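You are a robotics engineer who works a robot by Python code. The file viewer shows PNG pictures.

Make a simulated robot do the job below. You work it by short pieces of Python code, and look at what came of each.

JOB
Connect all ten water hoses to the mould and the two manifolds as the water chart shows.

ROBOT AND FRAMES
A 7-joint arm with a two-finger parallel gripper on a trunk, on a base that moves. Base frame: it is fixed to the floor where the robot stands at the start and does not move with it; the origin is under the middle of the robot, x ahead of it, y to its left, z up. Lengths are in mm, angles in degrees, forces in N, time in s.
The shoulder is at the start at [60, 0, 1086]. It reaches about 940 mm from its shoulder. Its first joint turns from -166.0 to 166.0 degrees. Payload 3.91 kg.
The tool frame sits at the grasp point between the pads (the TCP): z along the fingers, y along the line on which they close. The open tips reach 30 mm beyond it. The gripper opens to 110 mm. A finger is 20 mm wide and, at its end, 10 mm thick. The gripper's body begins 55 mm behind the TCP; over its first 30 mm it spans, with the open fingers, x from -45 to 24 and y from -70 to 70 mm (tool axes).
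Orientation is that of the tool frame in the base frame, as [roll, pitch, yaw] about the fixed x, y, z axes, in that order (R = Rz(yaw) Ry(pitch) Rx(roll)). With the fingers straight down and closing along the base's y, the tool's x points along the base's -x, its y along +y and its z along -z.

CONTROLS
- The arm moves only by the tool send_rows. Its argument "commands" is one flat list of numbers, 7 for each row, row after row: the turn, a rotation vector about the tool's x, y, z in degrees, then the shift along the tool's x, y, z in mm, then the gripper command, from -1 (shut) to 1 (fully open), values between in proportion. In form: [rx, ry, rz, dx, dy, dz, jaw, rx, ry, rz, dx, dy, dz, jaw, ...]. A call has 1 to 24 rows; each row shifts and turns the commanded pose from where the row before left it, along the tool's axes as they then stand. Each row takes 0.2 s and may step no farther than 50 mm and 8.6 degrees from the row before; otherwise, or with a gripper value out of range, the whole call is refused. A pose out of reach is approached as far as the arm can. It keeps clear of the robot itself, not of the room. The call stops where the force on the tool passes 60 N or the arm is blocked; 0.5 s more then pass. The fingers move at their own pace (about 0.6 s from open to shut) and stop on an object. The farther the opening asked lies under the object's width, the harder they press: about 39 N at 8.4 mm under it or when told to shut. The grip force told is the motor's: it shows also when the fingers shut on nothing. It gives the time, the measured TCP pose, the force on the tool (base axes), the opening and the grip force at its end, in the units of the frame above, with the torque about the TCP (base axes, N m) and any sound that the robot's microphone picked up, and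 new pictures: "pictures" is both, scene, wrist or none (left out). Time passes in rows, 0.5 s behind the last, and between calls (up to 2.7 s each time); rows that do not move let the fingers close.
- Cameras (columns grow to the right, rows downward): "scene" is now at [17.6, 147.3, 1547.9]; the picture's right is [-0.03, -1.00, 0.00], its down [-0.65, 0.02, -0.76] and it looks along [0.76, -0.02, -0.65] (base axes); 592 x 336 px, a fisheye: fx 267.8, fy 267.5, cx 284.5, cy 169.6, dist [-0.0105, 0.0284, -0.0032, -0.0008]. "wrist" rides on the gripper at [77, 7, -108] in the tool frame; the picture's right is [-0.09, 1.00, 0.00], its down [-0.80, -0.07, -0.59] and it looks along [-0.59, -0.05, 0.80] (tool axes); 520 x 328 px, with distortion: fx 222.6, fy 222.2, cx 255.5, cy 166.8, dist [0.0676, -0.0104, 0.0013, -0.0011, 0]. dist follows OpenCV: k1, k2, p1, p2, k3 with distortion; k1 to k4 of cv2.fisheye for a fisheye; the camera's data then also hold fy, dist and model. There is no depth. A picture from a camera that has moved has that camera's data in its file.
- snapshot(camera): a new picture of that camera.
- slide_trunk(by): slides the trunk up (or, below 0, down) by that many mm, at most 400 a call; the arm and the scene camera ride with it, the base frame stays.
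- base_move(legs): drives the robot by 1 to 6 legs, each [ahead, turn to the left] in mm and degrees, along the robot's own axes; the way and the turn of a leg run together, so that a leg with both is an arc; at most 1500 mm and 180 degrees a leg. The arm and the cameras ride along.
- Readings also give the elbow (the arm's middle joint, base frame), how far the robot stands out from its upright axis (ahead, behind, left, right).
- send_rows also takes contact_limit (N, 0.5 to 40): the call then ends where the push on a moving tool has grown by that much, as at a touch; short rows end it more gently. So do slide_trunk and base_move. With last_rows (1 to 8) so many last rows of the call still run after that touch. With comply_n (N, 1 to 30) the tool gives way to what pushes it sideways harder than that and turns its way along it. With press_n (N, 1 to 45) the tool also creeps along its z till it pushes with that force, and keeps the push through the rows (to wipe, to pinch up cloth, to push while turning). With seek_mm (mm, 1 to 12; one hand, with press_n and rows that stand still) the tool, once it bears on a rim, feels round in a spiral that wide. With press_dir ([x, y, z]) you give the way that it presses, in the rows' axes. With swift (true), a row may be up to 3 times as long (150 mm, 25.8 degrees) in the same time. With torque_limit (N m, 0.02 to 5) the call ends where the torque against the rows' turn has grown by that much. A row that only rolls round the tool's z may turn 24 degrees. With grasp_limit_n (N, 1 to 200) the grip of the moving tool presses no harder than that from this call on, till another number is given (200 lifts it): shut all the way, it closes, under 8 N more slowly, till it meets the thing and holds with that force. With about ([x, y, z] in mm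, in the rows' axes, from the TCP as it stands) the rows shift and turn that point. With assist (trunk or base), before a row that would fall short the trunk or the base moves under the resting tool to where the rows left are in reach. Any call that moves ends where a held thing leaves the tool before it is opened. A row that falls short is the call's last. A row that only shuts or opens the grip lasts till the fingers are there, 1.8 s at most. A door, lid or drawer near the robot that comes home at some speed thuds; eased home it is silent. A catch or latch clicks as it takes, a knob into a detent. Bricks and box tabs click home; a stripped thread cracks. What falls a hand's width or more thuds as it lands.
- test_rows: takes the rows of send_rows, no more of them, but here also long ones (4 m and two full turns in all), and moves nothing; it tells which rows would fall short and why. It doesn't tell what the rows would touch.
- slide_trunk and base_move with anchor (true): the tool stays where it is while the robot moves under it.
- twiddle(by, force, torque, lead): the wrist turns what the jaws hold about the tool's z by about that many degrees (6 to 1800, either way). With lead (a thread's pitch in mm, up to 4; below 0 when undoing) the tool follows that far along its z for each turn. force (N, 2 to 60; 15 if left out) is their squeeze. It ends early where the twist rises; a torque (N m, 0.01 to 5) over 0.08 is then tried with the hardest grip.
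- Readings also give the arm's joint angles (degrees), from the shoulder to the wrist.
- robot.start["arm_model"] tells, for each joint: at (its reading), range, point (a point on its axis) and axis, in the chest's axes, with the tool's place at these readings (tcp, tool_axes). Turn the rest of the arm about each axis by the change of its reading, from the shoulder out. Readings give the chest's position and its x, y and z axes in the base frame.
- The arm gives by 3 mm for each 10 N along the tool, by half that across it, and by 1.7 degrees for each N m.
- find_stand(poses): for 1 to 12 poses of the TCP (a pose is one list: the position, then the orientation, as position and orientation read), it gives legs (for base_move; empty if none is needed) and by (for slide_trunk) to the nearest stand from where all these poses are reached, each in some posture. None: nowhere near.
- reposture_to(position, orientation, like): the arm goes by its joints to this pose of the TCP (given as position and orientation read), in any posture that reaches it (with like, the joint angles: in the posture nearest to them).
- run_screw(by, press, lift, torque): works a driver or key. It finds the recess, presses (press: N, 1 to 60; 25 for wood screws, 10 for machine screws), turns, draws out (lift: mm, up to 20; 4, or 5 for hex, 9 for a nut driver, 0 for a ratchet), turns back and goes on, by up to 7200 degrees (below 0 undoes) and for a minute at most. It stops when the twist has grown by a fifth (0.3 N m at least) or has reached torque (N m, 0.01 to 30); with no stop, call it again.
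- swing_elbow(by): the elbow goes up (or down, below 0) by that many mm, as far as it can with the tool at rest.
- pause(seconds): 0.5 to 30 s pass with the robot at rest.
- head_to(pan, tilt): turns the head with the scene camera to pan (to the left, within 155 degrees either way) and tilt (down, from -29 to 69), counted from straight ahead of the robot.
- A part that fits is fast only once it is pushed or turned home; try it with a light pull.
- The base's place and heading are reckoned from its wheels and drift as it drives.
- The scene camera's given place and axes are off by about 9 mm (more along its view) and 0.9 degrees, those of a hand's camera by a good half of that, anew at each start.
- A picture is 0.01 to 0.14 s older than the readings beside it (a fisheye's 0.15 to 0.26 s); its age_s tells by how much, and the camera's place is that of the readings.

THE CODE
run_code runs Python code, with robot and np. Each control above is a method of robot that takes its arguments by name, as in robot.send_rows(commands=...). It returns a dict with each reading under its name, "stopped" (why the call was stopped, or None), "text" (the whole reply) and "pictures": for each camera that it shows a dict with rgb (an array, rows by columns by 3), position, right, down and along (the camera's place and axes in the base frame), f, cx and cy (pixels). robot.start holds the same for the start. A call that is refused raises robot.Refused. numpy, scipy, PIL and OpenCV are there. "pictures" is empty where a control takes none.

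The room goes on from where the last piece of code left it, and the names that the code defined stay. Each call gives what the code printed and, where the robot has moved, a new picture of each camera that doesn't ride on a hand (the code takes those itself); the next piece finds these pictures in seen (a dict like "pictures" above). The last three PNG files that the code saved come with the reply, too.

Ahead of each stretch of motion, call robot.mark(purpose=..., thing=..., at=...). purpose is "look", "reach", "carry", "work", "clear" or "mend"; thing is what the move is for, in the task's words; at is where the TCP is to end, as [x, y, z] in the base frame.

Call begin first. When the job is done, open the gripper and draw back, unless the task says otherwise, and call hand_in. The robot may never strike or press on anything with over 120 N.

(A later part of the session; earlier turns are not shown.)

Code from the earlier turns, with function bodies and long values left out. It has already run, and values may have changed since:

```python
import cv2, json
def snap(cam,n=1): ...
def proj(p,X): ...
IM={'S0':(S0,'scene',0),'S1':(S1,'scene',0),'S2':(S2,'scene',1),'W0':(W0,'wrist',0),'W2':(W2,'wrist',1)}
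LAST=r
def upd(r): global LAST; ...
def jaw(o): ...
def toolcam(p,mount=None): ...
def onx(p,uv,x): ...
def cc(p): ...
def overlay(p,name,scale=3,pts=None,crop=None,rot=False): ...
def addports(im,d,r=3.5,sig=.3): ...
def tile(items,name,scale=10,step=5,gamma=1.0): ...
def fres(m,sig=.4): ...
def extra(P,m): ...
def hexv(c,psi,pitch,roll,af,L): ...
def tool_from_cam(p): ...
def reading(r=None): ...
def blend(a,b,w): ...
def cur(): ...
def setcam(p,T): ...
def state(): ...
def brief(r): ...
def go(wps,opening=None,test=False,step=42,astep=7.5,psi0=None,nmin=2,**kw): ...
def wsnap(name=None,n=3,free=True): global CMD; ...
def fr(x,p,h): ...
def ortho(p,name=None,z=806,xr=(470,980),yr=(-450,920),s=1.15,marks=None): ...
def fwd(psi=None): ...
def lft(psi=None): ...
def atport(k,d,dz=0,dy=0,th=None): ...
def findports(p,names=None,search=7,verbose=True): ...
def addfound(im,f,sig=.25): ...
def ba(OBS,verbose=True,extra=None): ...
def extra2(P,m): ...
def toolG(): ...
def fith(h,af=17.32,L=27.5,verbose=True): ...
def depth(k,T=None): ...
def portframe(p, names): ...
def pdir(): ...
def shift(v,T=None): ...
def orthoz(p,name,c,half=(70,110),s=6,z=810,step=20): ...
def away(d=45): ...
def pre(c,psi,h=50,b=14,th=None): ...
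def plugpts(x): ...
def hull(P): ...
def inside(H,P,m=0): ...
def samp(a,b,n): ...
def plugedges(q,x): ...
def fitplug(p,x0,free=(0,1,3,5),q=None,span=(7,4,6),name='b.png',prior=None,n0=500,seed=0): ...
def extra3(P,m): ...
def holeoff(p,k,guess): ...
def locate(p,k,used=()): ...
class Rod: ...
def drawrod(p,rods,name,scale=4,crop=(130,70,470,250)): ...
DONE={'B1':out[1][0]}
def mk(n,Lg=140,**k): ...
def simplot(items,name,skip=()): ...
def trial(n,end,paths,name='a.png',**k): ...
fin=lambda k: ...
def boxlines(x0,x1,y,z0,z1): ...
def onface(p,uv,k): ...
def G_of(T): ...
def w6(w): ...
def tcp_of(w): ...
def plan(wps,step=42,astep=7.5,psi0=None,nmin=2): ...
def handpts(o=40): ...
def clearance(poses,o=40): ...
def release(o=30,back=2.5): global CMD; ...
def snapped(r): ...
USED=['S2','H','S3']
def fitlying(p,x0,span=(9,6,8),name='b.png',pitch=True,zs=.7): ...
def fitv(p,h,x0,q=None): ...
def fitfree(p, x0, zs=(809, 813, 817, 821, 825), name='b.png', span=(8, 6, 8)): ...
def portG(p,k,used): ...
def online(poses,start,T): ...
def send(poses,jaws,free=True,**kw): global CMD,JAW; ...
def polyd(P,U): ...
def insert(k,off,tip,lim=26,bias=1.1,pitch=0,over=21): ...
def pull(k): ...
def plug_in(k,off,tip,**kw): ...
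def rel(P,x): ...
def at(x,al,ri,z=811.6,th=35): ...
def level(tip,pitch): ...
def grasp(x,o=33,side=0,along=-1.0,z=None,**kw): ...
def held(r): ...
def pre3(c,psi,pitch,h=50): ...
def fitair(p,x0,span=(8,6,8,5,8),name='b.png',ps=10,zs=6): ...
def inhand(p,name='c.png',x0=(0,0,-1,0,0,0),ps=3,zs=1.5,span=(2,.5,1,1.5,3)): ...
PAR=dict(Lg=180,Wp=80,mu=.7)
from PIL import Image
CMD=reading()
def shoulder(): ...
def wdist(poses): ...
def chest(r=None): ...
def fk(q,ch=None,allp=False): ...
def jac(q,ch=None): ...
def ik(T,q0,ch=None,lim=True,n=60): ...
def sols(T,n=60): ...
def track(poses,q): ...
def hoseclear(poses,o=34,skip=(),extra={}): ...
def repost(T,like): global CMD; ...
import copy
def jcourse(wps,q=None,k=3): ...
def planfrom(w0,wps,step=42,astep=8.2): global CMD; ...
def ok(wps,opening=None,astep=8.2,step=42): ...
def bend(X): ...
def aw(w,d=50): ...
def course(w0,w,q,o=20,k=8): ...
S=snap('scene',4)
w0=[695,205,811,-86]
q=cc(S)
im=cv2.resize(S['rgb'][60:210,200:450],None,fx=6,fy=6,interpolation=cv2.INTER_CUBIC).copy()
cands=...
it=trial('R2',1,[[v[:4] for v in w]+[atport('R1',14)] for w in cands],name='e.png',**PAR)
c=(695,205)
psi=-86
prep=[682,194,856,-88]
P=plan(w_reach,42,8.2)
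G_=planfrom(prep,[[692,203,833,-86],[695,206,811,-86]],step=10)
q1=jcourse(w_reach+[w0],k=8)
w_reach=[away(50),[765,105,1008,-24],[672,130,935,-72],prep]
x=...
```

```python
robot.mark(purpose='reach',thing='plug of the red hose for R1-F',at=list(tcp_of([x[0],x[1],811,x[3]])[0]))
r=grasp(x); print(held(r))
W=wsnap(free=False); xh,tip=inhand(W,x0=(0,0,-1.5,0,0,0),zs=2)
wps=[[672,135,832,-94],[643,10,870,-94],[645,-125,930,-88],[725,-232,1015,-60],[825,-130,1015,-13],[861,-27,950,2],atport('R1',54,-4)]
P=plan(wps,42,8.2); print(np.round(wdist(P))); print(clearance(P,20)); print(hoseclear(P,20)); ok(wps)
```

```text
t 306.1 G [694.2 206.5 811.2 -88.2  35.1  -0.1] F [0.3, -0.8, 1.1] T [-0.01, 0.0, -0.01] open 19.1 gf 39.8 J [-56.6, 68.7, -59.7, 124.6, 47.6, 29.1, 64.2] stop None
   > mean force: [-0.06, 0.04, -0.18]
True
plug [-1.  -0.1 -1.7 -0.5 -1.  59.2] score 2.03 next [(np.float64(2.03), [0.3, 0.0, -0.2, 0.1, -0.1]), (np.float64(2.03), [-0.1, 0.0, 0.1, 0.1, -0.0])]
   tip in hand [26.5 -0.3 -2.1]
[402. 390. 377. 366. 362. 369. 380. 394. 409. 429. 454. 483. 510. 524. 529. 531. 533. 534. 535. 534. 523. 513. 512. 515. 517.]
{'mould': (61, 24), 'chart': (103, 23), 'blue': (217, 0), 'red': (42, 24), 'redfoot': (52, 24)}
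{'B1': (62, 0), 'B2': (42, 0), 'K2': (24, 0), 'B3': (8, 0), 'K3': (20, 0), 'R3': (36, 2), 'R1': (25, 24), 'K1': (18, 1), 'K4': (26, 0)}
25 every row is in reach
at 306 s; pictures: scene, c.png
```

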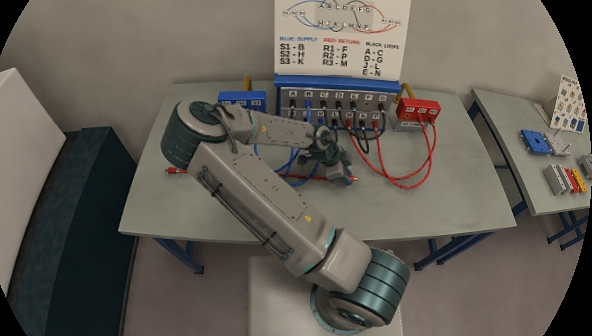

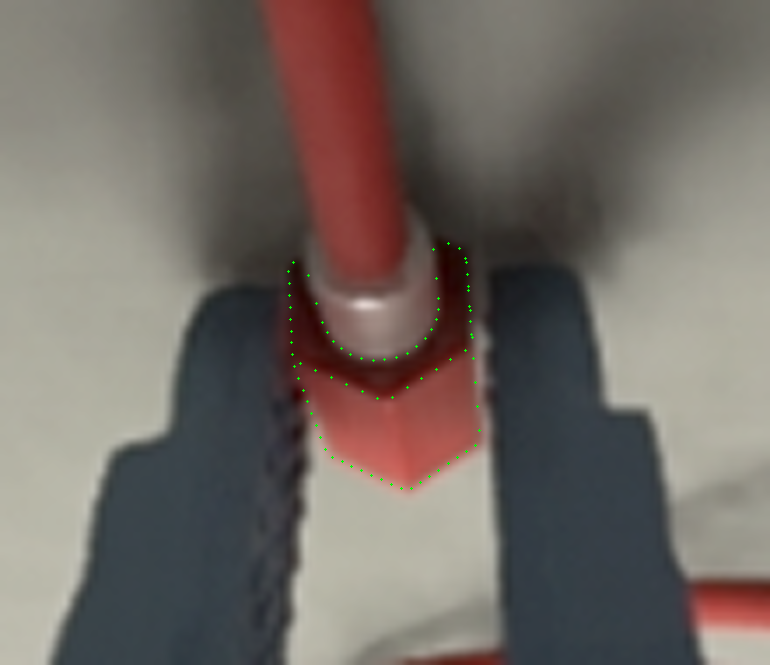

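```python
robot.mark(purpose='carry',thing='red hose out from under the blue ones and to R1',at=list(tcp_of(wps[-1])[0]))
r=go(wps[:4],astep=8.2,step=30)
S=snap('scene',4); ortho(S,'a.png',xr=(440,980))
```

```text
t 310.4 G [ 727.9 -232.  1015.2  -59.7   35.2   -0. ] F [0.1, 0.4, -1.8] T [-0.01, -0.04, -0.03] open 19.1 gf 39.2 J [26.3, 32.8, -33.5, 101.4, 28.6, 17.5, -9.1] stop None
at 311 s; pictures: scene, a.png
```

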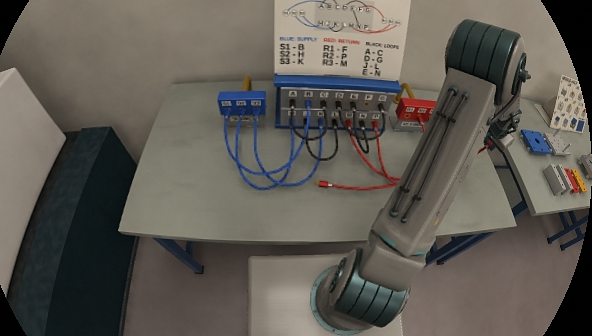

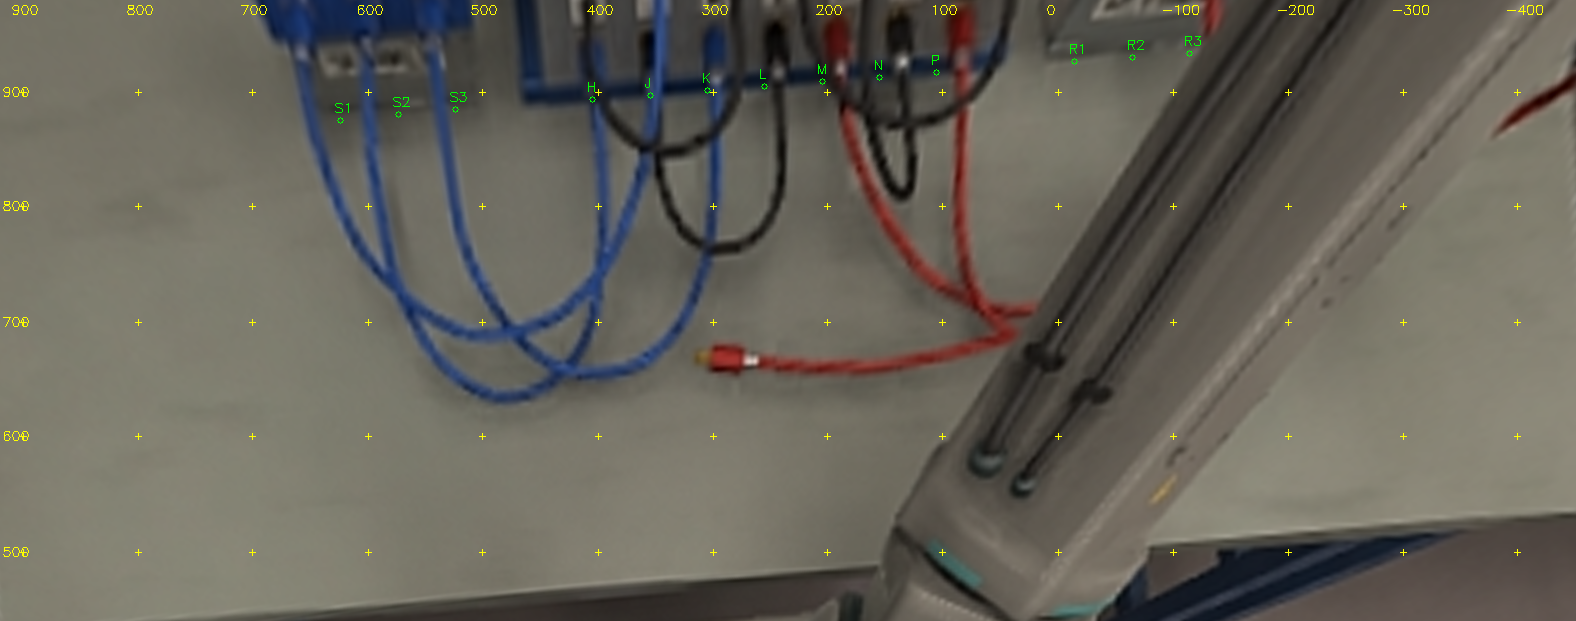

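```python
w2=wps[4:]
P=plan(w2,42,8.2); print(clearance(P,20),hoseclear(P,20))
if ok(w2):
    r=go(w2,astep=8.2)
    W=wsnap(); xh0=xh.copy(); xh,tip=inhand(W,x0=xh); off=locate(W,'R1',USED)
    Image.fromarray(W['rgb']).resize((1040,656),Image.LANCZOS).save('a.png')
```

```text
{'mould': (61, 11), 'chart': (103, 10), 'blue': (466, 11), 'red': (42, 11), 'redfoot': (52, 11)} {'B1': (376, 11), 'B2': (282, 11), 'K2': (232, 11), 'B3': (315, 11), 'K3': (261, 11), 'R3': (66, 11), 'R1': (25, 11), 'K1': (146, 11), 'K4': (72, 11)}
12 every row is in reach
t 313.6 G [875.  -19.8 895.    4.8  35.1   0.1] F [-0.8, 0.0, -0.5] T [0.01, 0.05, -0.02] open 19.1 gf 39.0 J [56.4, 44.5, 24.8, 102.5, 31.7, 9.7, -71.1] stop None
plug [-1.3  0.  -1.4 -0.5  0.3 59.5] score 1.60 next [(np.float64(1.6), [-0.1, -0.0, 0.0, -0.0, -0.0]), (np.float64(1.6), [-0.0, 0.0, 0.1, 0.0, 0.0])]
   tip in hand [26.2 -0.3 -1.3]
others [] shift f,l,u [0. 0. 0.] pred [0. 0.] direct [0.8 0.7] contrast 30
   port offset f,l,u [0.2 0.7 0.6]
at 315 s; pictures: scene, c.png, a.png
```

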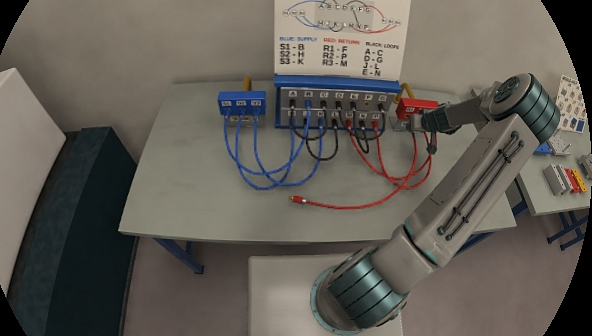

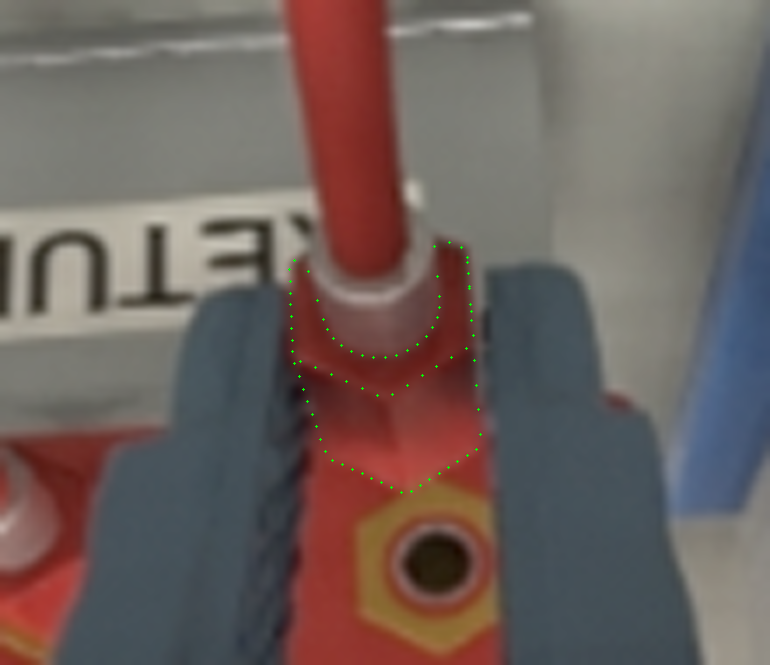

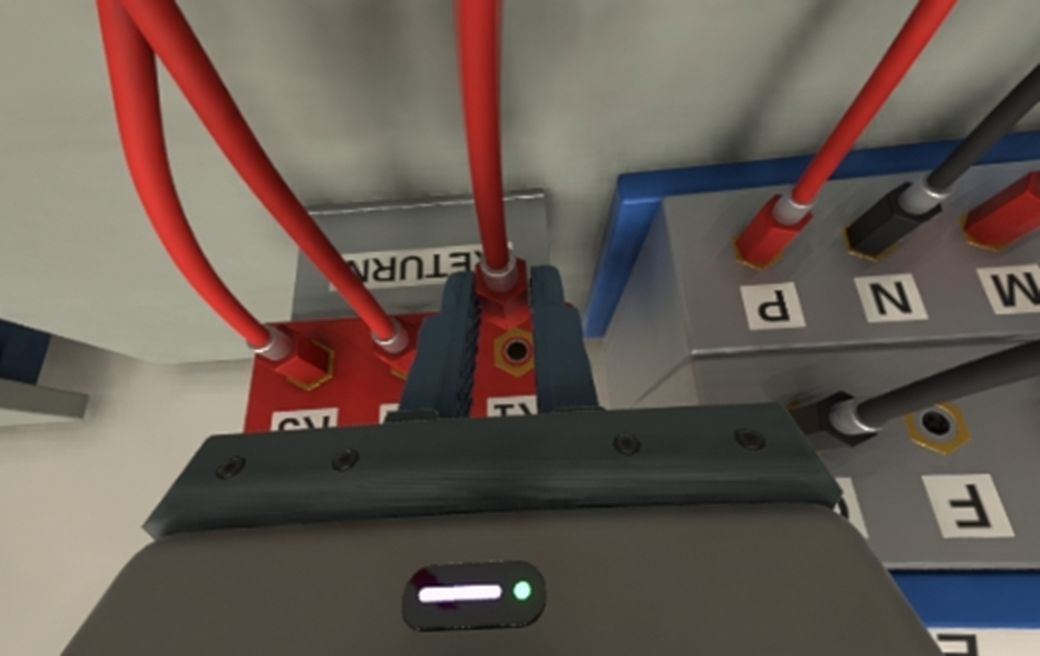

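```python
def pull(k):
    extra=6.2 if LAST['stopped'] else 5.2
    d_real=depth(k)[0]; b=d_real-depth(k,CMD)[0]
    robot.mark(purpose='work',thing='light pull on the plug in '+k,at=list(reading()[0]))
    r=send([shift(-fwd()*d) for d in (max(b,2)*.9,b+extra,b+extra,b+extra)],[-1]*4,free=False)
    print('pull: depth',round(d_real,1),'->',depth(k)); return r
W=plug_in('R1',off+[0.8,0,0],np.array([26.4,0,-1.7])); print(USED)
S=snap('scene',4); ortho(S,'a.png',xr=(440,980)); orthoz(S,'d.png',(610,350),half=(70,100),s=5)
```

```text
t 317.9 G [911.1 -14.9 902.6   4.4  34.    0.2] F [-25.0, -0.4, -0.6] T [-0.02, 0.49, -0.02] open 19.1 gf 38.7 J [46.8, 45.6, 16.5, 94.4, 30.5, 15.4, -64.0] stop None
   > heard: snap
   off by [-10.4  -0.6   0.2]
aim dy,dz 0.5 3.4 now [15.1  0.8  3.4] in by 10.2 (home is about 11.5)
t 318.8 G [911.  -15.7 901.8   4.4  35.3  -0.2] F [8.7, -2.0, -2.9] T [-0.08, -0.14, -0.12] open 19.1 gf 39.7 J [49.6, 45.4, 19.7, 96.3, 31.0, 12.8, -66.1] stop None
   > mean force: [7.86, -3.54, -2.71]
   off by [ 4.9  0.1 -0.9]
pull: depth 15.1 -> [15.3  0.1  2.6]
['S2', 'H', 'S3', 'K', 'J', 'L', 'S1', 'B', 'A', 'C', 'R3', 'M', 'R2', 'P', 'N', 'E', 'D', 'G', 'R1']
at 319 s; pictures: scene, b.png, a.png, d.png
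```

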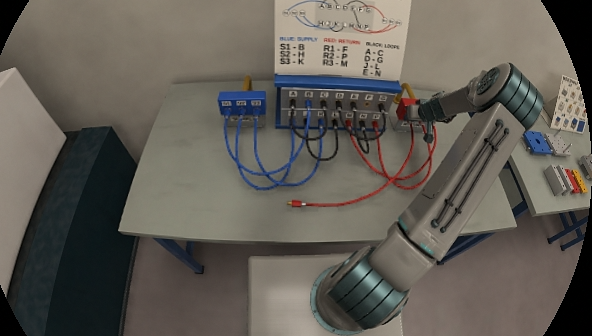

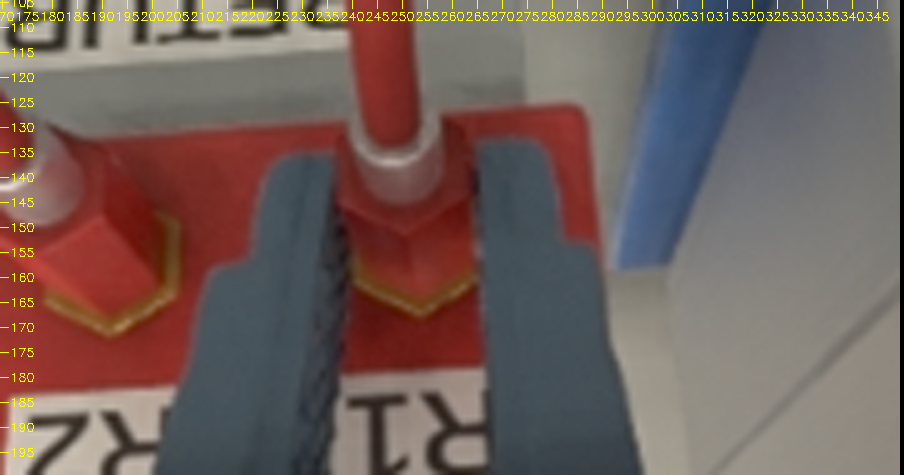

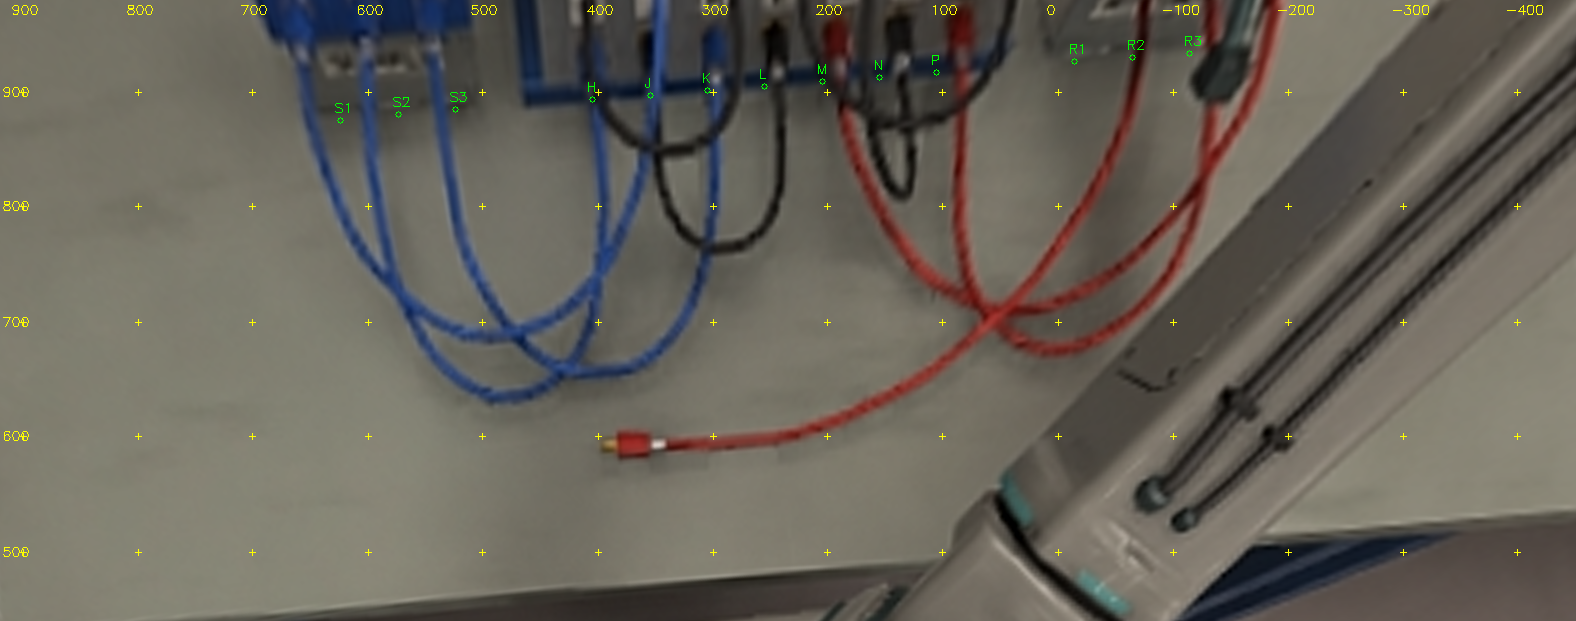

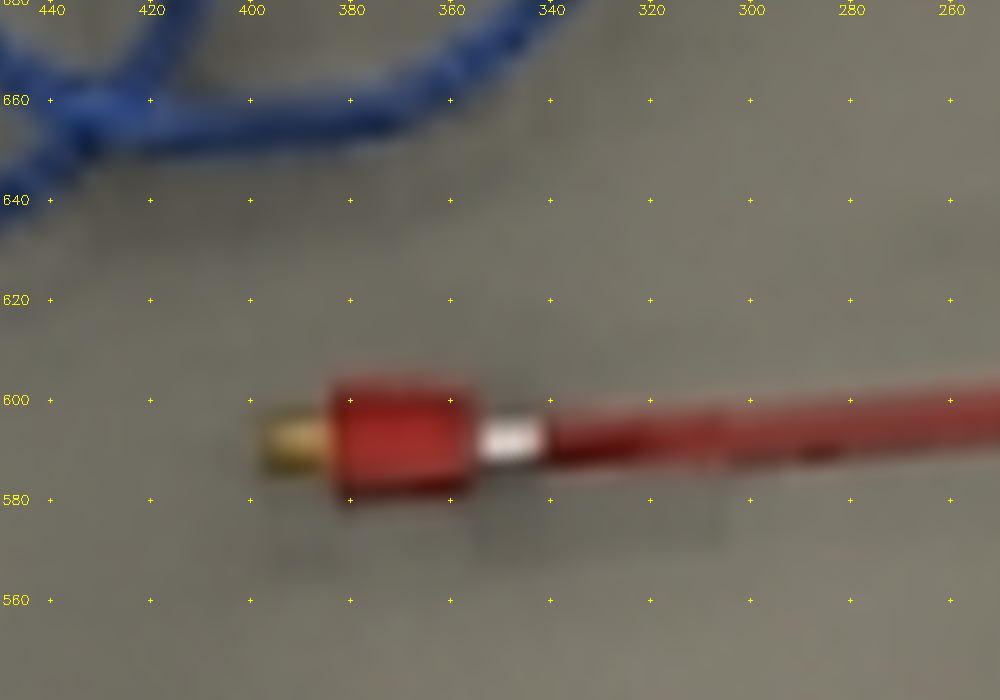

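```python
c=(592,369); psi=91
prep=[599,353,857,91]; wg=[592,368,811,91]
w_reach=[away(50),[775,30,975,24],[680,190,925,62],prep]
P=plan(w_reach+[wg],42,8.2); print(np.round(wdist(P))); print(clearance(P,34)); print(hoseclear(P,extra={'R2':it[0][0].x}))
q1=jcourse(w_reach+[wg],k=6); ok(w_reach+[wg],34)
wc=[[612,352,862,87],[690,270,960,55],[785,175,990,17],[845,152,965,6],atport('F',54,-4)]
q2=course(wg,wc,q1)
R=copy.deepcopy(it[1][0]); log=[]; R.run(0,[v[:4] for v in wc]+[atport('F',14)],log=log); simplot([(R,log,0)],'e.png',skip=('R2',)); print(R.x[:12].round(0))
```

```text
[537. 514. 487. 462. 440. 421. 402. 384. 366. 348. 333. 321. 311. 302. 303. 305.]
{'mould': (41, 0), 'chart': (77, 0), 'blue': (281, 15), 'red': (18, 0), 'redfoot': (52, 0)}
{'B1': (66, 15), 'B2': (39, 15), 'K2': (92, 11), 'B3': (67, 15), 'K3': (82, 13), 'R3': (70, 0), 'R1': (22, 0), 'K1': (42, 8), 'K4': (36, 7), 'R2': (8, 0)}
[[  50.7   44.2   20.    97.2   30.9   13.8  -66.5    0. ]
 [  60.2   34.4   26.2  107.2   31.6   17.4  -72.2    0. ]
 [  74.7   29.8   38.2  116.8   31.4   24.   -88.2    0. ]
 [  80.8   29.6   45.4  124.3   29.7   27.2 -100.5    0. ]
 [  79.9   31.9   49.5  131.    26.    26.1 -108.6    0. ]
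 [  74.9   34.7   51.7  137.1   22.    23.  -113.4    0. ]
 [  64.9   38.2   51.7  141.5   18.3   18.3 -115.1    0. ]
 [  52.5   47.7   47.2  144.1   16.2    5.8 -115.7    0. ]
 [  49.7   53.1   44.3  143.5   15.     0.9 -116.8    0. ]]
16 every row is in reach
14 wdist 304.0 439.0 {'mould': (44, 13), 'chart': (100, 13), 'blue': (277, 1), 'red': (129, 13), 'redfoot': (159, 13)} {'B1': (74, 0), 'B2': (47, 0), 'K2': (93, 0), 'B3': (64, 1), 'K3': (57, 4), 'R3': (76, 13), 'R1': (76, 13), 'K1': (23, 13), 'K4': (20, 13)}
[[  50.3   51.9   44.9  143.6   15.4    1.9 -116.4    0. ]
 [  64.7   35.7   56.3  142.2   24.1   14.4 -109.2    0. ]
 [  75.4   26.6   62.   139.5   34.3   16.3 -101.     0. ]
 [  75.2   21.7   58.1  135.5   41.6   12.7  -90.6    0. ]
 [  55.    20.4   37.   127.3   42.6    7.1  -71.6    0. ]
 [  40.7   30.8   25.   118.9   42.3   -0.8  -63.7    0. ]]
[[913. 155. 941.]
 [873. 152. 941.]
 [848. 151. 940.]
 [824. 151. 936.]
 [801. 151. 930.]
 [777. 151. 922.]
 [755. 148. 913.]
 [733. 143. 903.]
 [714. 135. 891.]
 [696. 122. 880.]
 [683. 106. 868.]
 [675.  85. 859.]]
at 319 s; pictures: scene, e.png
```

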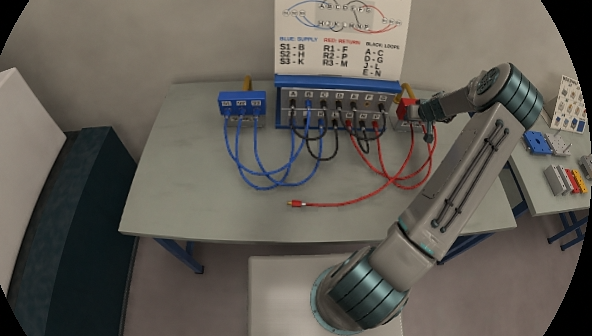

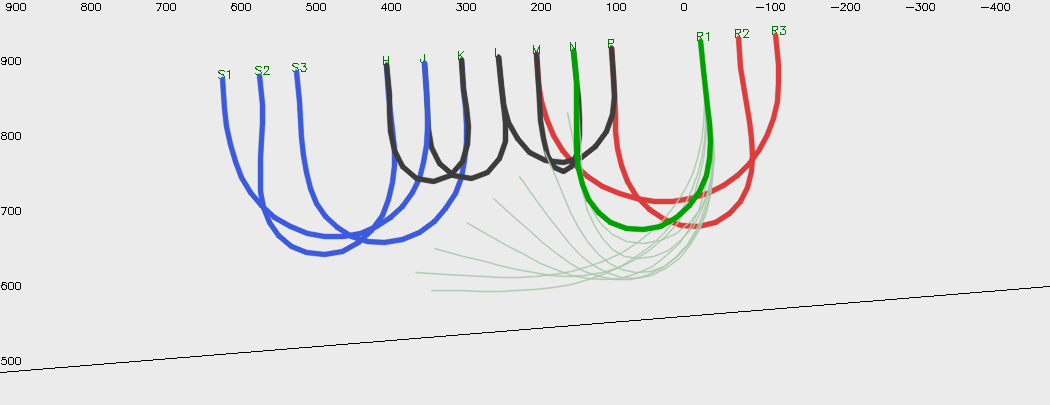

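```python
release(back=4.7)
w_reach=[away(50),[775,30,978,24],[680,190,927,62],prep]
if ok(w_reach+[wg],34):
    robot.mark(purpose='reach',thing='free plug of the red hose on R1',at=list(tcp_of(w_reach[-1])[0]))
    r=go(w_reach,opening=34,astep=8.2)
    W=wsnap(); x=fitlying(W,[592,369,809,91,0,0]); print(x)
    Image.fromarray(W['rgb']).resize((1040,656),Image.LANCZOS).save('a.png')
```

```text
t 320.0 G [910.9 -13.1 903.4   4.8  35.    0.2] F [0.9, 0.7, -0.3] T [-0.04, -0.02, 0.0] open 29.9 gf 0.2 J [48.9, 45.5, 19.0, 95.5, 30.7, 14.1, -65.5] stop None
17 every row is in reach
t 323.5 G [599.1 353.7 857.5  90.8  35.1   0. ] F [0.0, 0.5, 0.2] T [0.03, -0.01, -0.02] open 34.2 gf 0.0 J [54.6, 44.2, 49.0, 143.8, 18.1, 9.7, -116.3] stop None
plug [593.2 369.3 809.7  90.9  -1.4  52.1] score 2.20 next [(np.float64(2.2), [-0.0, 0.1, -0.0, 0.1, 0.1]), (np.float64(2.2), [-0.0, 0.1, -0.0, 0.0, 0.2])]
[593.2 369.3 809.7  90.9  -1.4  52.1]
at 323 s; pictures: scene, b.png, a.png
```

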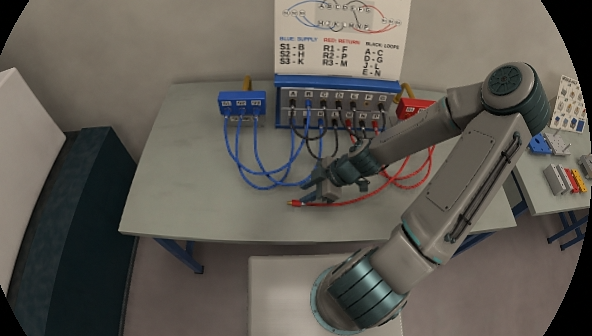

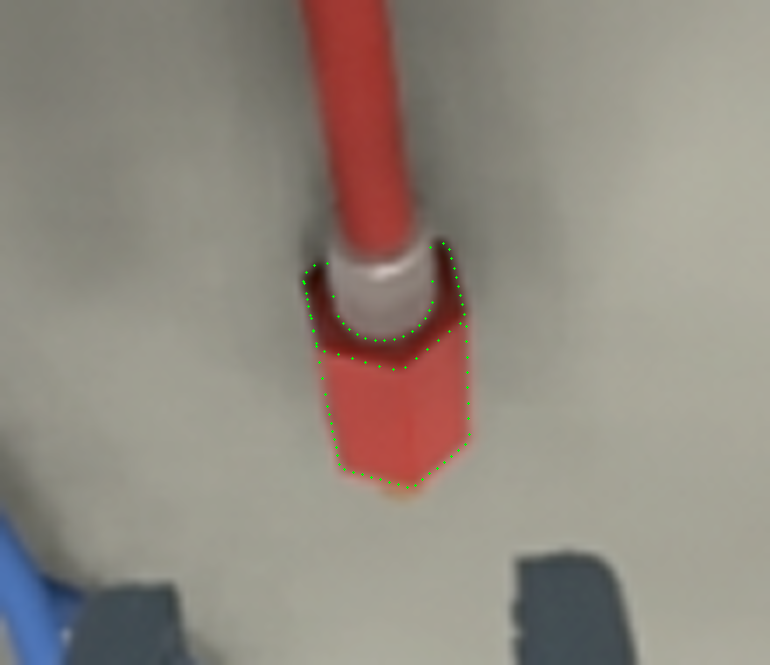

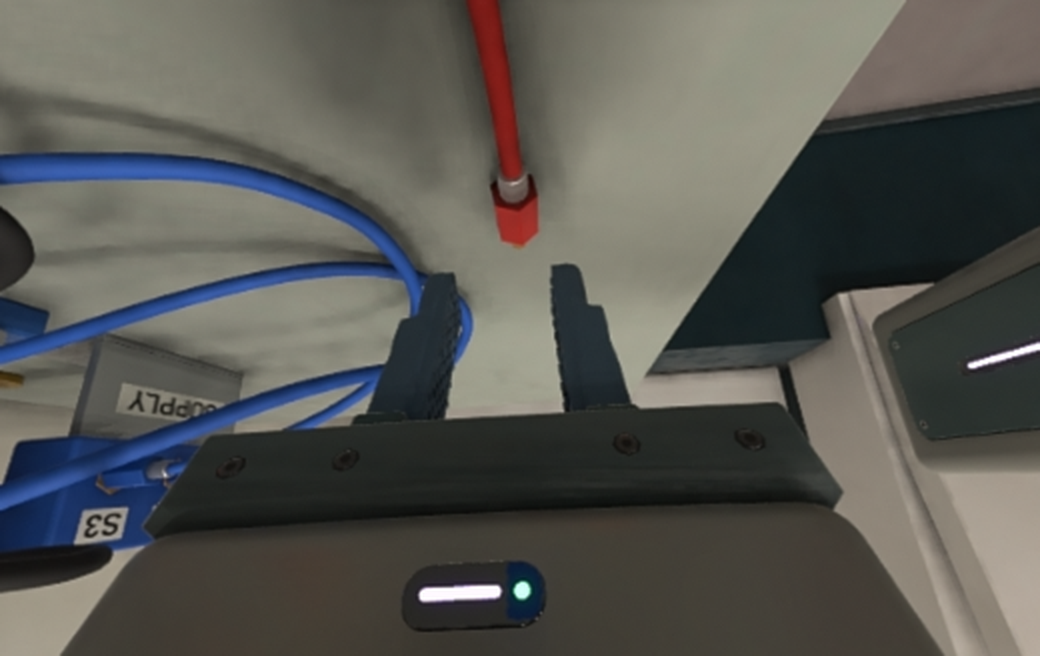

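```python
robot.mark(purpose='reach',thing='free plug of the red hose on R1',at=list(tcp_of([x[0],x[1],811,x[3]])[0]))
r=grasp(x); print(held(r))
W=wsnap(free=False); xh,tip=inhand(W,x0=(0,0,-1.5,0,0,0),zs=2)
wps=[[612,352,862,87],[690,268,962,55],[785,175,995,17],[848,151,972,6],atport('F',54,-4)]
P=plan(wps,42,8.2); print(np.round(wdist(P))); print(clearance(P,20)); print(hoseclear(P,20)); jcourse(wps,k=8); ok(wps)
```

```text
t 325.1 G [593.  367.8 812.4  90.9  35.2  -0.1] F [-1.4, -0.2, 0.3] T [-0.05, 0.01, 0.0] open 19.0 gf 38.7 J [49.6, 53.2, 44.5, 143.3, 15.7, 1.0, -117.1] stop None
   > mean force: [0.21, -0.33, -0.16]
True
plug [ 0.1  0.1 -2.5 -0.5 -0.8 48.2] score 1.97 next [(np.float64(1.97), [0.2, 0.0, -0.1, 0.0, -0.1]), (np.float64(1.96), [-0.1, 0.2, 0.0, 0.4, 0.0])]
   tip in hand [27.6 -0.2 -2.9]
[305. 306. 310. 314. 319. 326. 334. 341. 350. 361. 377. 403. 430. 439. 439.]
{'mould': (44, 14), 'chart': (97, 12), 'blue': (277, 1), 'red': (129, 14), 'redfoot': (159, 14)}
{'B1': (73, 0), 'B2': (46, 0), 'K2': (92, 0), 'B3': (64, 1), 'K3': (59, 4), 'R3': (76, 14), 'R1': (76, 14), 'K1': (23, 14), 'K4': (20, 14)}
[[  49.8   52.    44.9  143.1   16.1    2.  -116.7    0. ]
 [  64.4   35.5   56.   141.9   24.8   14.6 -109.5    0. ]
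 [  74.9   26.1   61.3  139.    35.    16.8 -101.1    0. ]
 [  74.1   20.8   57.   134.9   42.3   13.3  -90.     0. ]
 [  51.4   20.2   33.7  125.9   41.1    7.8  -68.4    0. ]
 [  39.9   31.1   24.4  118.6   40.    -0.7  -61.1    0. ]]
15 every row is in reach
at 325 s; pictures: scene, c.png
```

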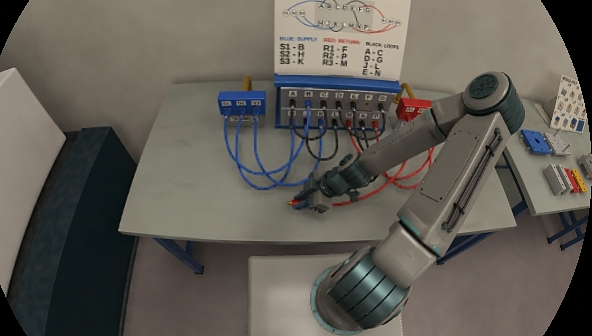

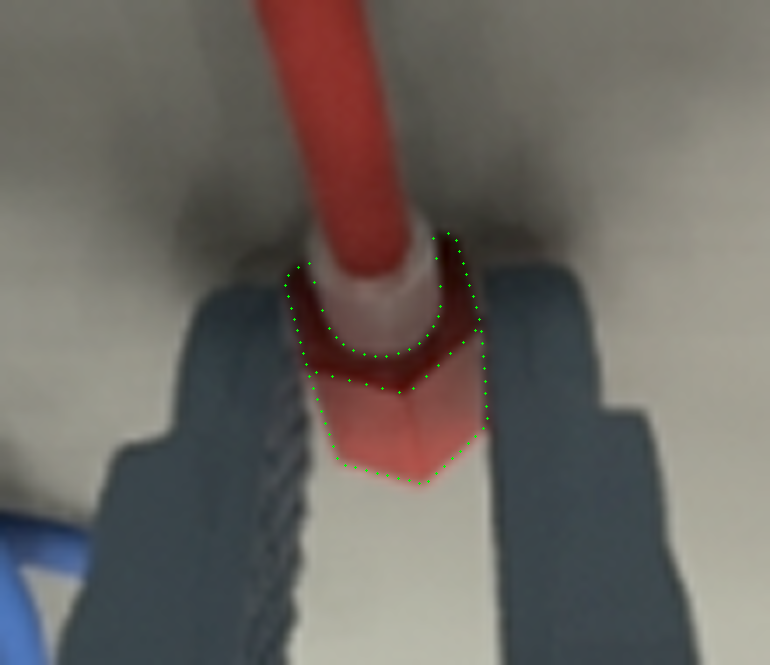

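```python
robot.mark(purpose='carry',thing='red hose from R1 to F',at=list(tcp_of(wps[-1])[0]))
r=go(wps,astep=8.2)
W=wsnap(); xh,tip=inhand(W,x0=xh); off=locate(W,'F',USED)
Image.fromarray(W['rgb']).resize((1040,656),Image.LANCZOS).save('a.png')
```

```text
t 328.6 G [859.6 150.4 938.1   4.7  34.7  -0.2] F [-0.5, 0.6, -0.2] T [0.0, 0.0, -0.04] open 19.0 gf 39.4 J [38.5, 30.6, 22.8, 118.3, 38.7, 0.1, -59.3] stop None
plug [-0.5 -0.  -2.3  0.  -0.6 47.9] score 1.61 next [(np.float64(1.61), [0.1, 0.0, -0.0, 0.0, -0.0]), (np.float64(1.61), [0.0, 0.0, -0.0, 0.0, 0.0])]
   tip in hand [27.   0.  -2.6]
others ['F'] shift f,l,u [-0.4 -0.5 -1.2] pred [-0.6 -1.3] direct [ 0.2 -0.3] contrast 30
   port offset f,l,u [-0.1  0.2 -0.3]
at 329 s; pictures: scene, c.png, a.png
```

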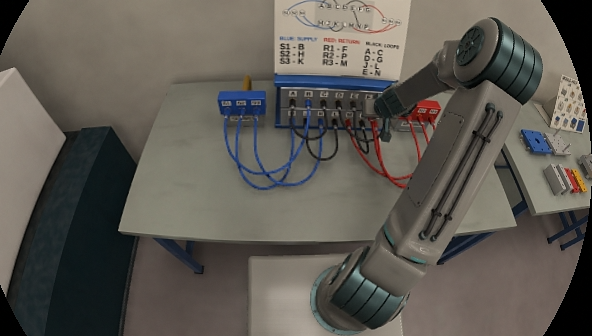

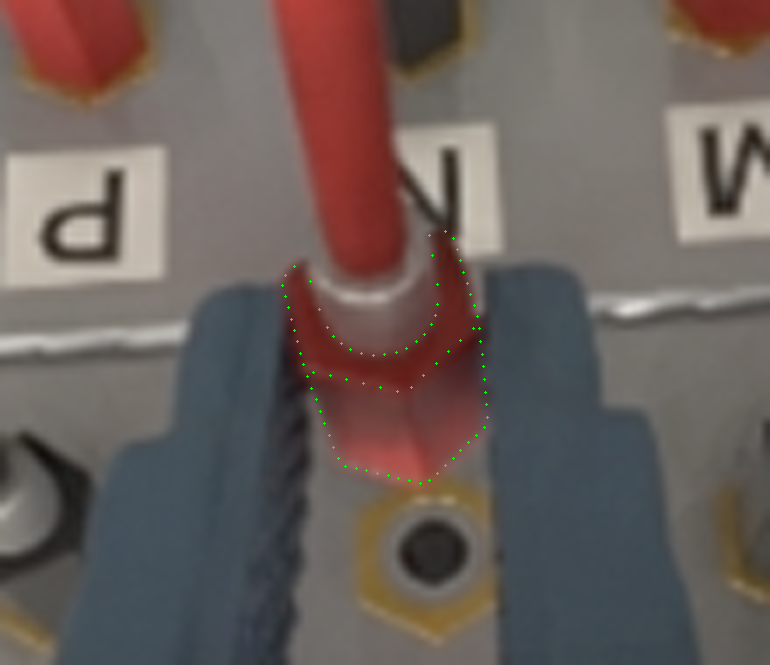

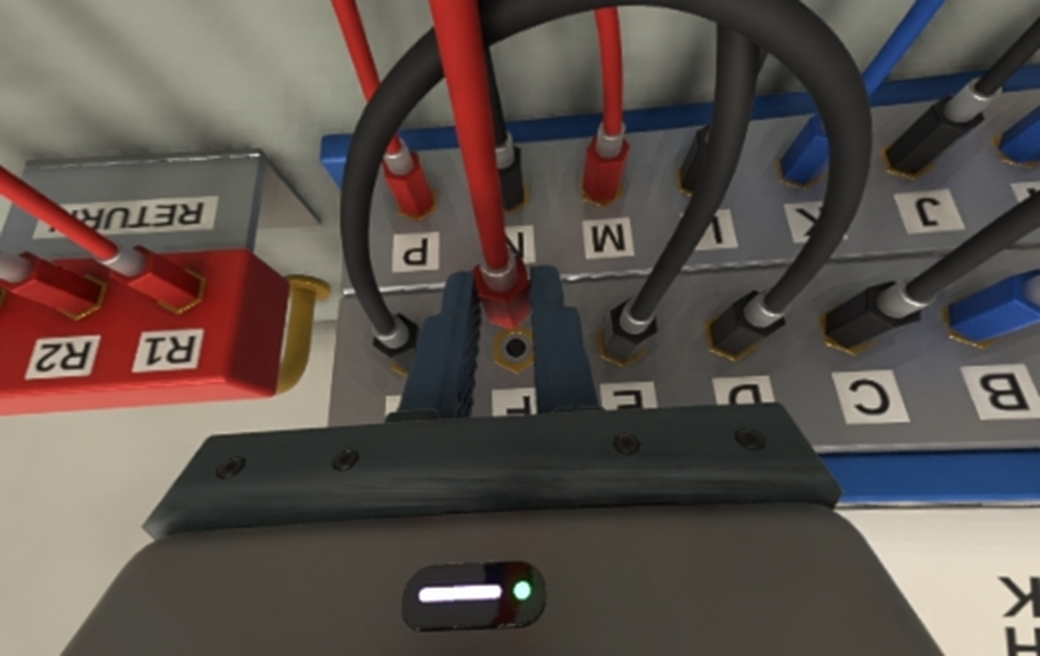

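```python
W=plug_in('F',off+[0.5,0,0],np.array([27.2,0,-2.7])); print(USED,len(USED))
```

```text
t 332.2 G [899.4 153.6 943.9   4.7  34.2   0.2] F [-21.4, -1.2, 1.4] T [0.03, 0.41, -0.1] open 19.0 gf 39.0 J [26.7, 32.5, 10.9, 110.1, 38.5, 6.8, -54.9] stop None
   > heard: snap
   off by [-7.3 -1.1 -0.8]
aim dy,dz 0.0 3.5 now [13.4 -0.4  2.5] in by 13.4 (home is about 11.5)
t 333.0 G [897.1 154.5 944.7   4.6  35.5  -0.2] F [4.8, 0.7, 0.3] T [-0.01, -0.06, -0.11] open 18.9 gf 38.8 J [30.4, 32.3, 15.2, 111.7, 38.6, 3.9, -56.4] stop None
   > mean force: [4.9, -0.42, -0.46]
pull: depth 13.4 -> [15.6  0.7  3.3]
['S2', 'H', 'S3', 'K', 'J', 'L', 'S1', 'B', 'A', 'C', 'R3', 'M', 'R2', 'P', 'N', 'E', 'D', 'G', 'R1', 'F'] 20
at 333 s; pictures: scene, b.png
```

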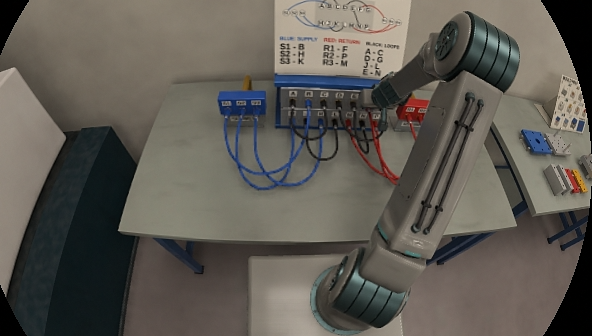

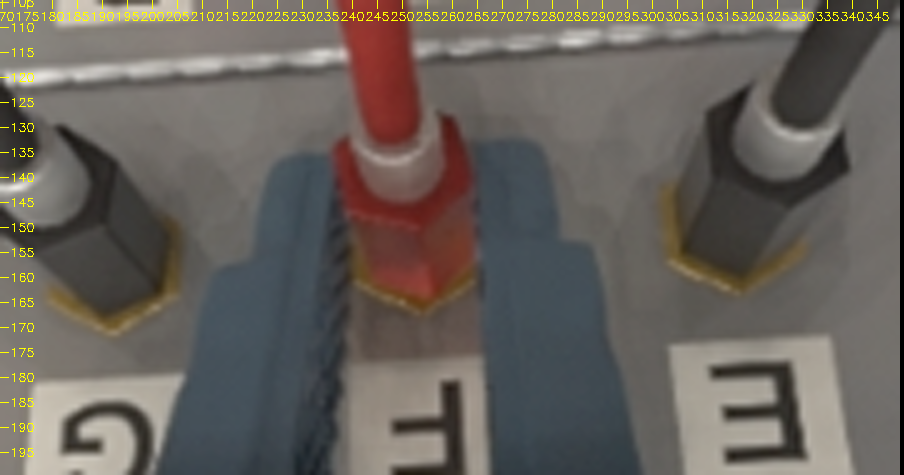

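```python
W2=wsnap(free=False,n=6)
tile([(IM['inP'][0]['rgb'],(228,125,278,182)),(W2['rgb'],(228,125,278,182))],'a.png',14,5,.7)
print(LAST['text']); print(depth('F',W2['tcp']),depth('F',CMD),depth('P',IM['inP'][0]['tcp']))
xf,tf=inhand(W2,x0=xh)
```

```text
t: 333.0
position: [882.6, 153.4, 965.1]
orientation: [-179.8, 35.5, -175.3]
contact_force: [4.8, 0.7, 0.3]
mean force: [4.9, -0.42, -0.46]
ft_torque: [-0.01, -0.06, -0.11]
opening: 18.9
gripper_force: 38.8
joint angles: [30.4, 32.3, 15.2, 111.7, 38.6, 3.9, -56.4]
elbow: [521.5, 158.8, 1387.2]
joints allow a turn about the tool's z of: [260.0, -220.0]
trunk travel left (down, up): [-530.0, 80.0]
robot x, y, heading: [242.9, 236.9, 6.1]
stands out: [652.0, 254.0, 258.0, 258.0]
chest position: [244.3, 237.2, 1084.7]
chest axes: [[0.9943, 0.1065, -0.0006], [-0.1065, 0.9943, 0.0], [0.0006, 0.0, 1.0]]
head pan, tilt: [-0.1, 55.1]
[14.6  0.2  3.8] [18.6  0.   3.5] [15.6 -0.6  1.5]
plug [-0.9  0.1 -1.6 -0.1  2.1 47. ] score 1.51 next [(np.float64(1.51), [-0.0, 0.0, 0.0, 0.1, -0.0]), (np.float64(1.51), [0.1, 0.0, -0.0, 0.1, 0.0])]
   tip in hand [26.6  0.  -0.6]
at 333 s; pictures: a.png, c.png
```

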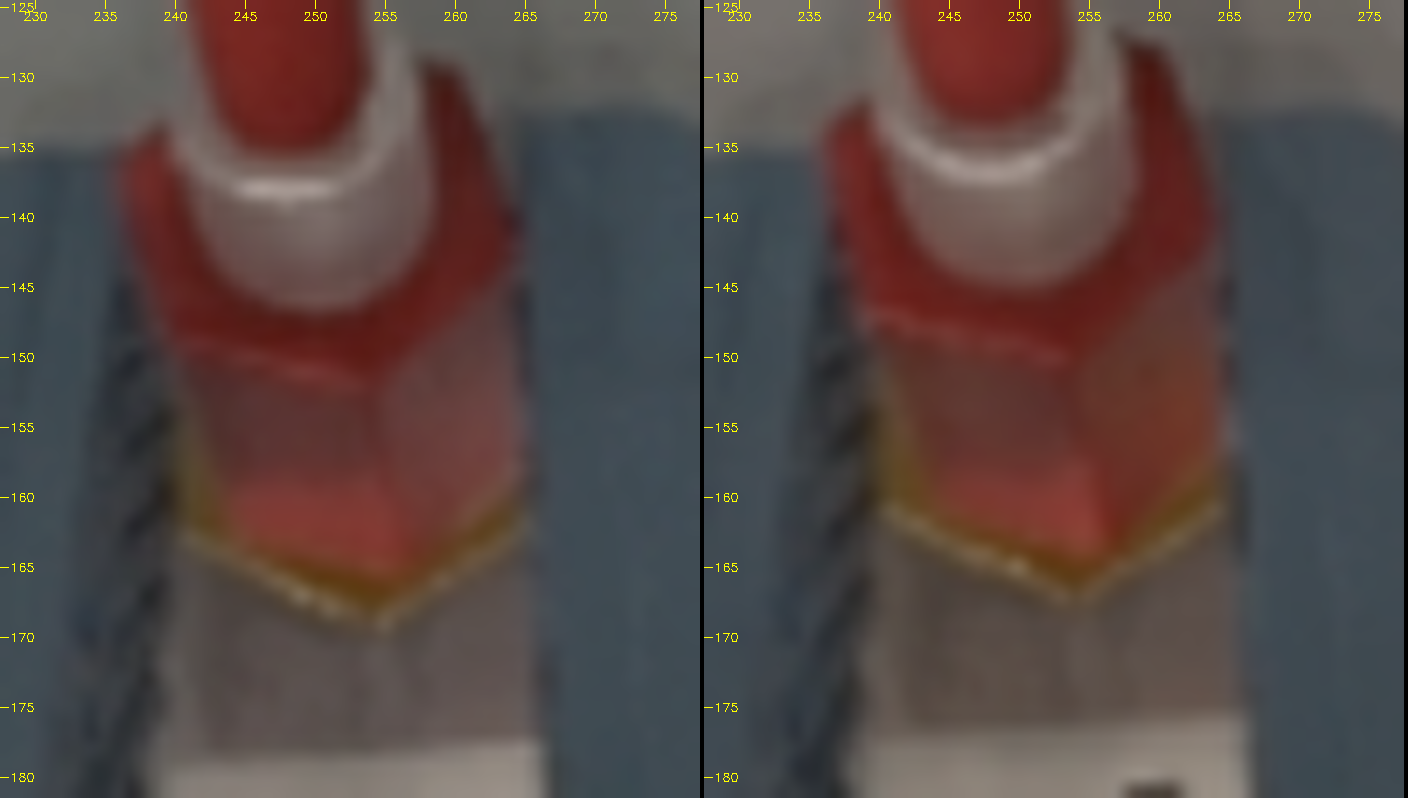

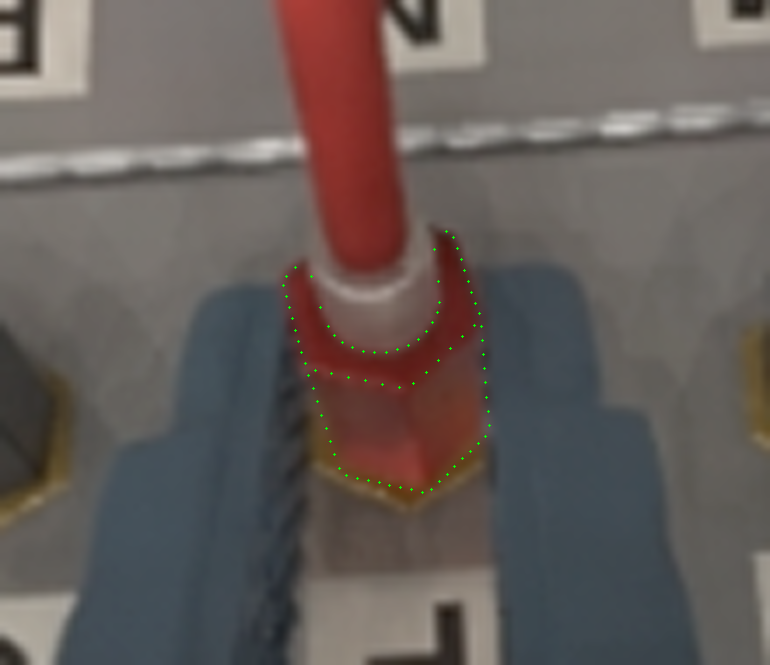

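```python
release(back=3.5)
wps=[away(55),[765,175,1060,4.7,35]]
P=plan(wps,42,8.2); print(np.round(wdist(P)),clearance(P,60),hoseclear(P[1:],60))
if ok(wps,30):
    robot.mark(purpose='clear',thing='connected hoses',at=list(P[-1][0]))
    n=len(P); js=[jaw(30)]*2+list(np.linspace(jaw(30),1,n-1)[1:])
    r=send(P,js)
    W=wsnap(n=5); Image.fromarray(W['rgb'][::-1,::-1]).resize((1560,984),Image.LANCZOS).save('a.png')
    S=snap('scene',6); Image.fromarray(S['rgb'][0:210,190:460]).resize((1350,1050),Image.LANCZOS).save('b.png')
```

```text
t 333.8 G [897.8 151.9 943.6   4.6  34.9  -0.2] F [-0.4, -0.1, 0.1] T [0.01, 0.04, 0.0] open 29.7 gf 0.0 J [29.1, 32.3, 13.5, 111.1, 38.5, 5.0, -55.9] stop None
[469. 451. 429. 405. 386. 376.] {'mould': (15, 0), 'chart': (70, 0), 'blue': (302, 0), 'red': (102, 0), 'redfoot': (143, 0)} {'B1': (243, 0), 'B2': (166, 0), 'K2': (138, 0), 'B3': (162, 0), 'K3': (113, 0), 'R3': (125, 0), 'R1': (125, 0), 'K1': (38, 0), 'K4': (39, 0)}
6 every row is in reach
t 335.5 G [ 766.9  175.5 1059.3    4.5   34.8    0.1] F [0.4, -0.1, 0.5] T [0.01, -0.02, 0.04] open 109.8 gf 0.1 J [27.7, 3.5, 8.6, 130.0, 36.7, 16.1, -50.4] stop None
at 335 s; pictures: scene, a.png, b.png
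```

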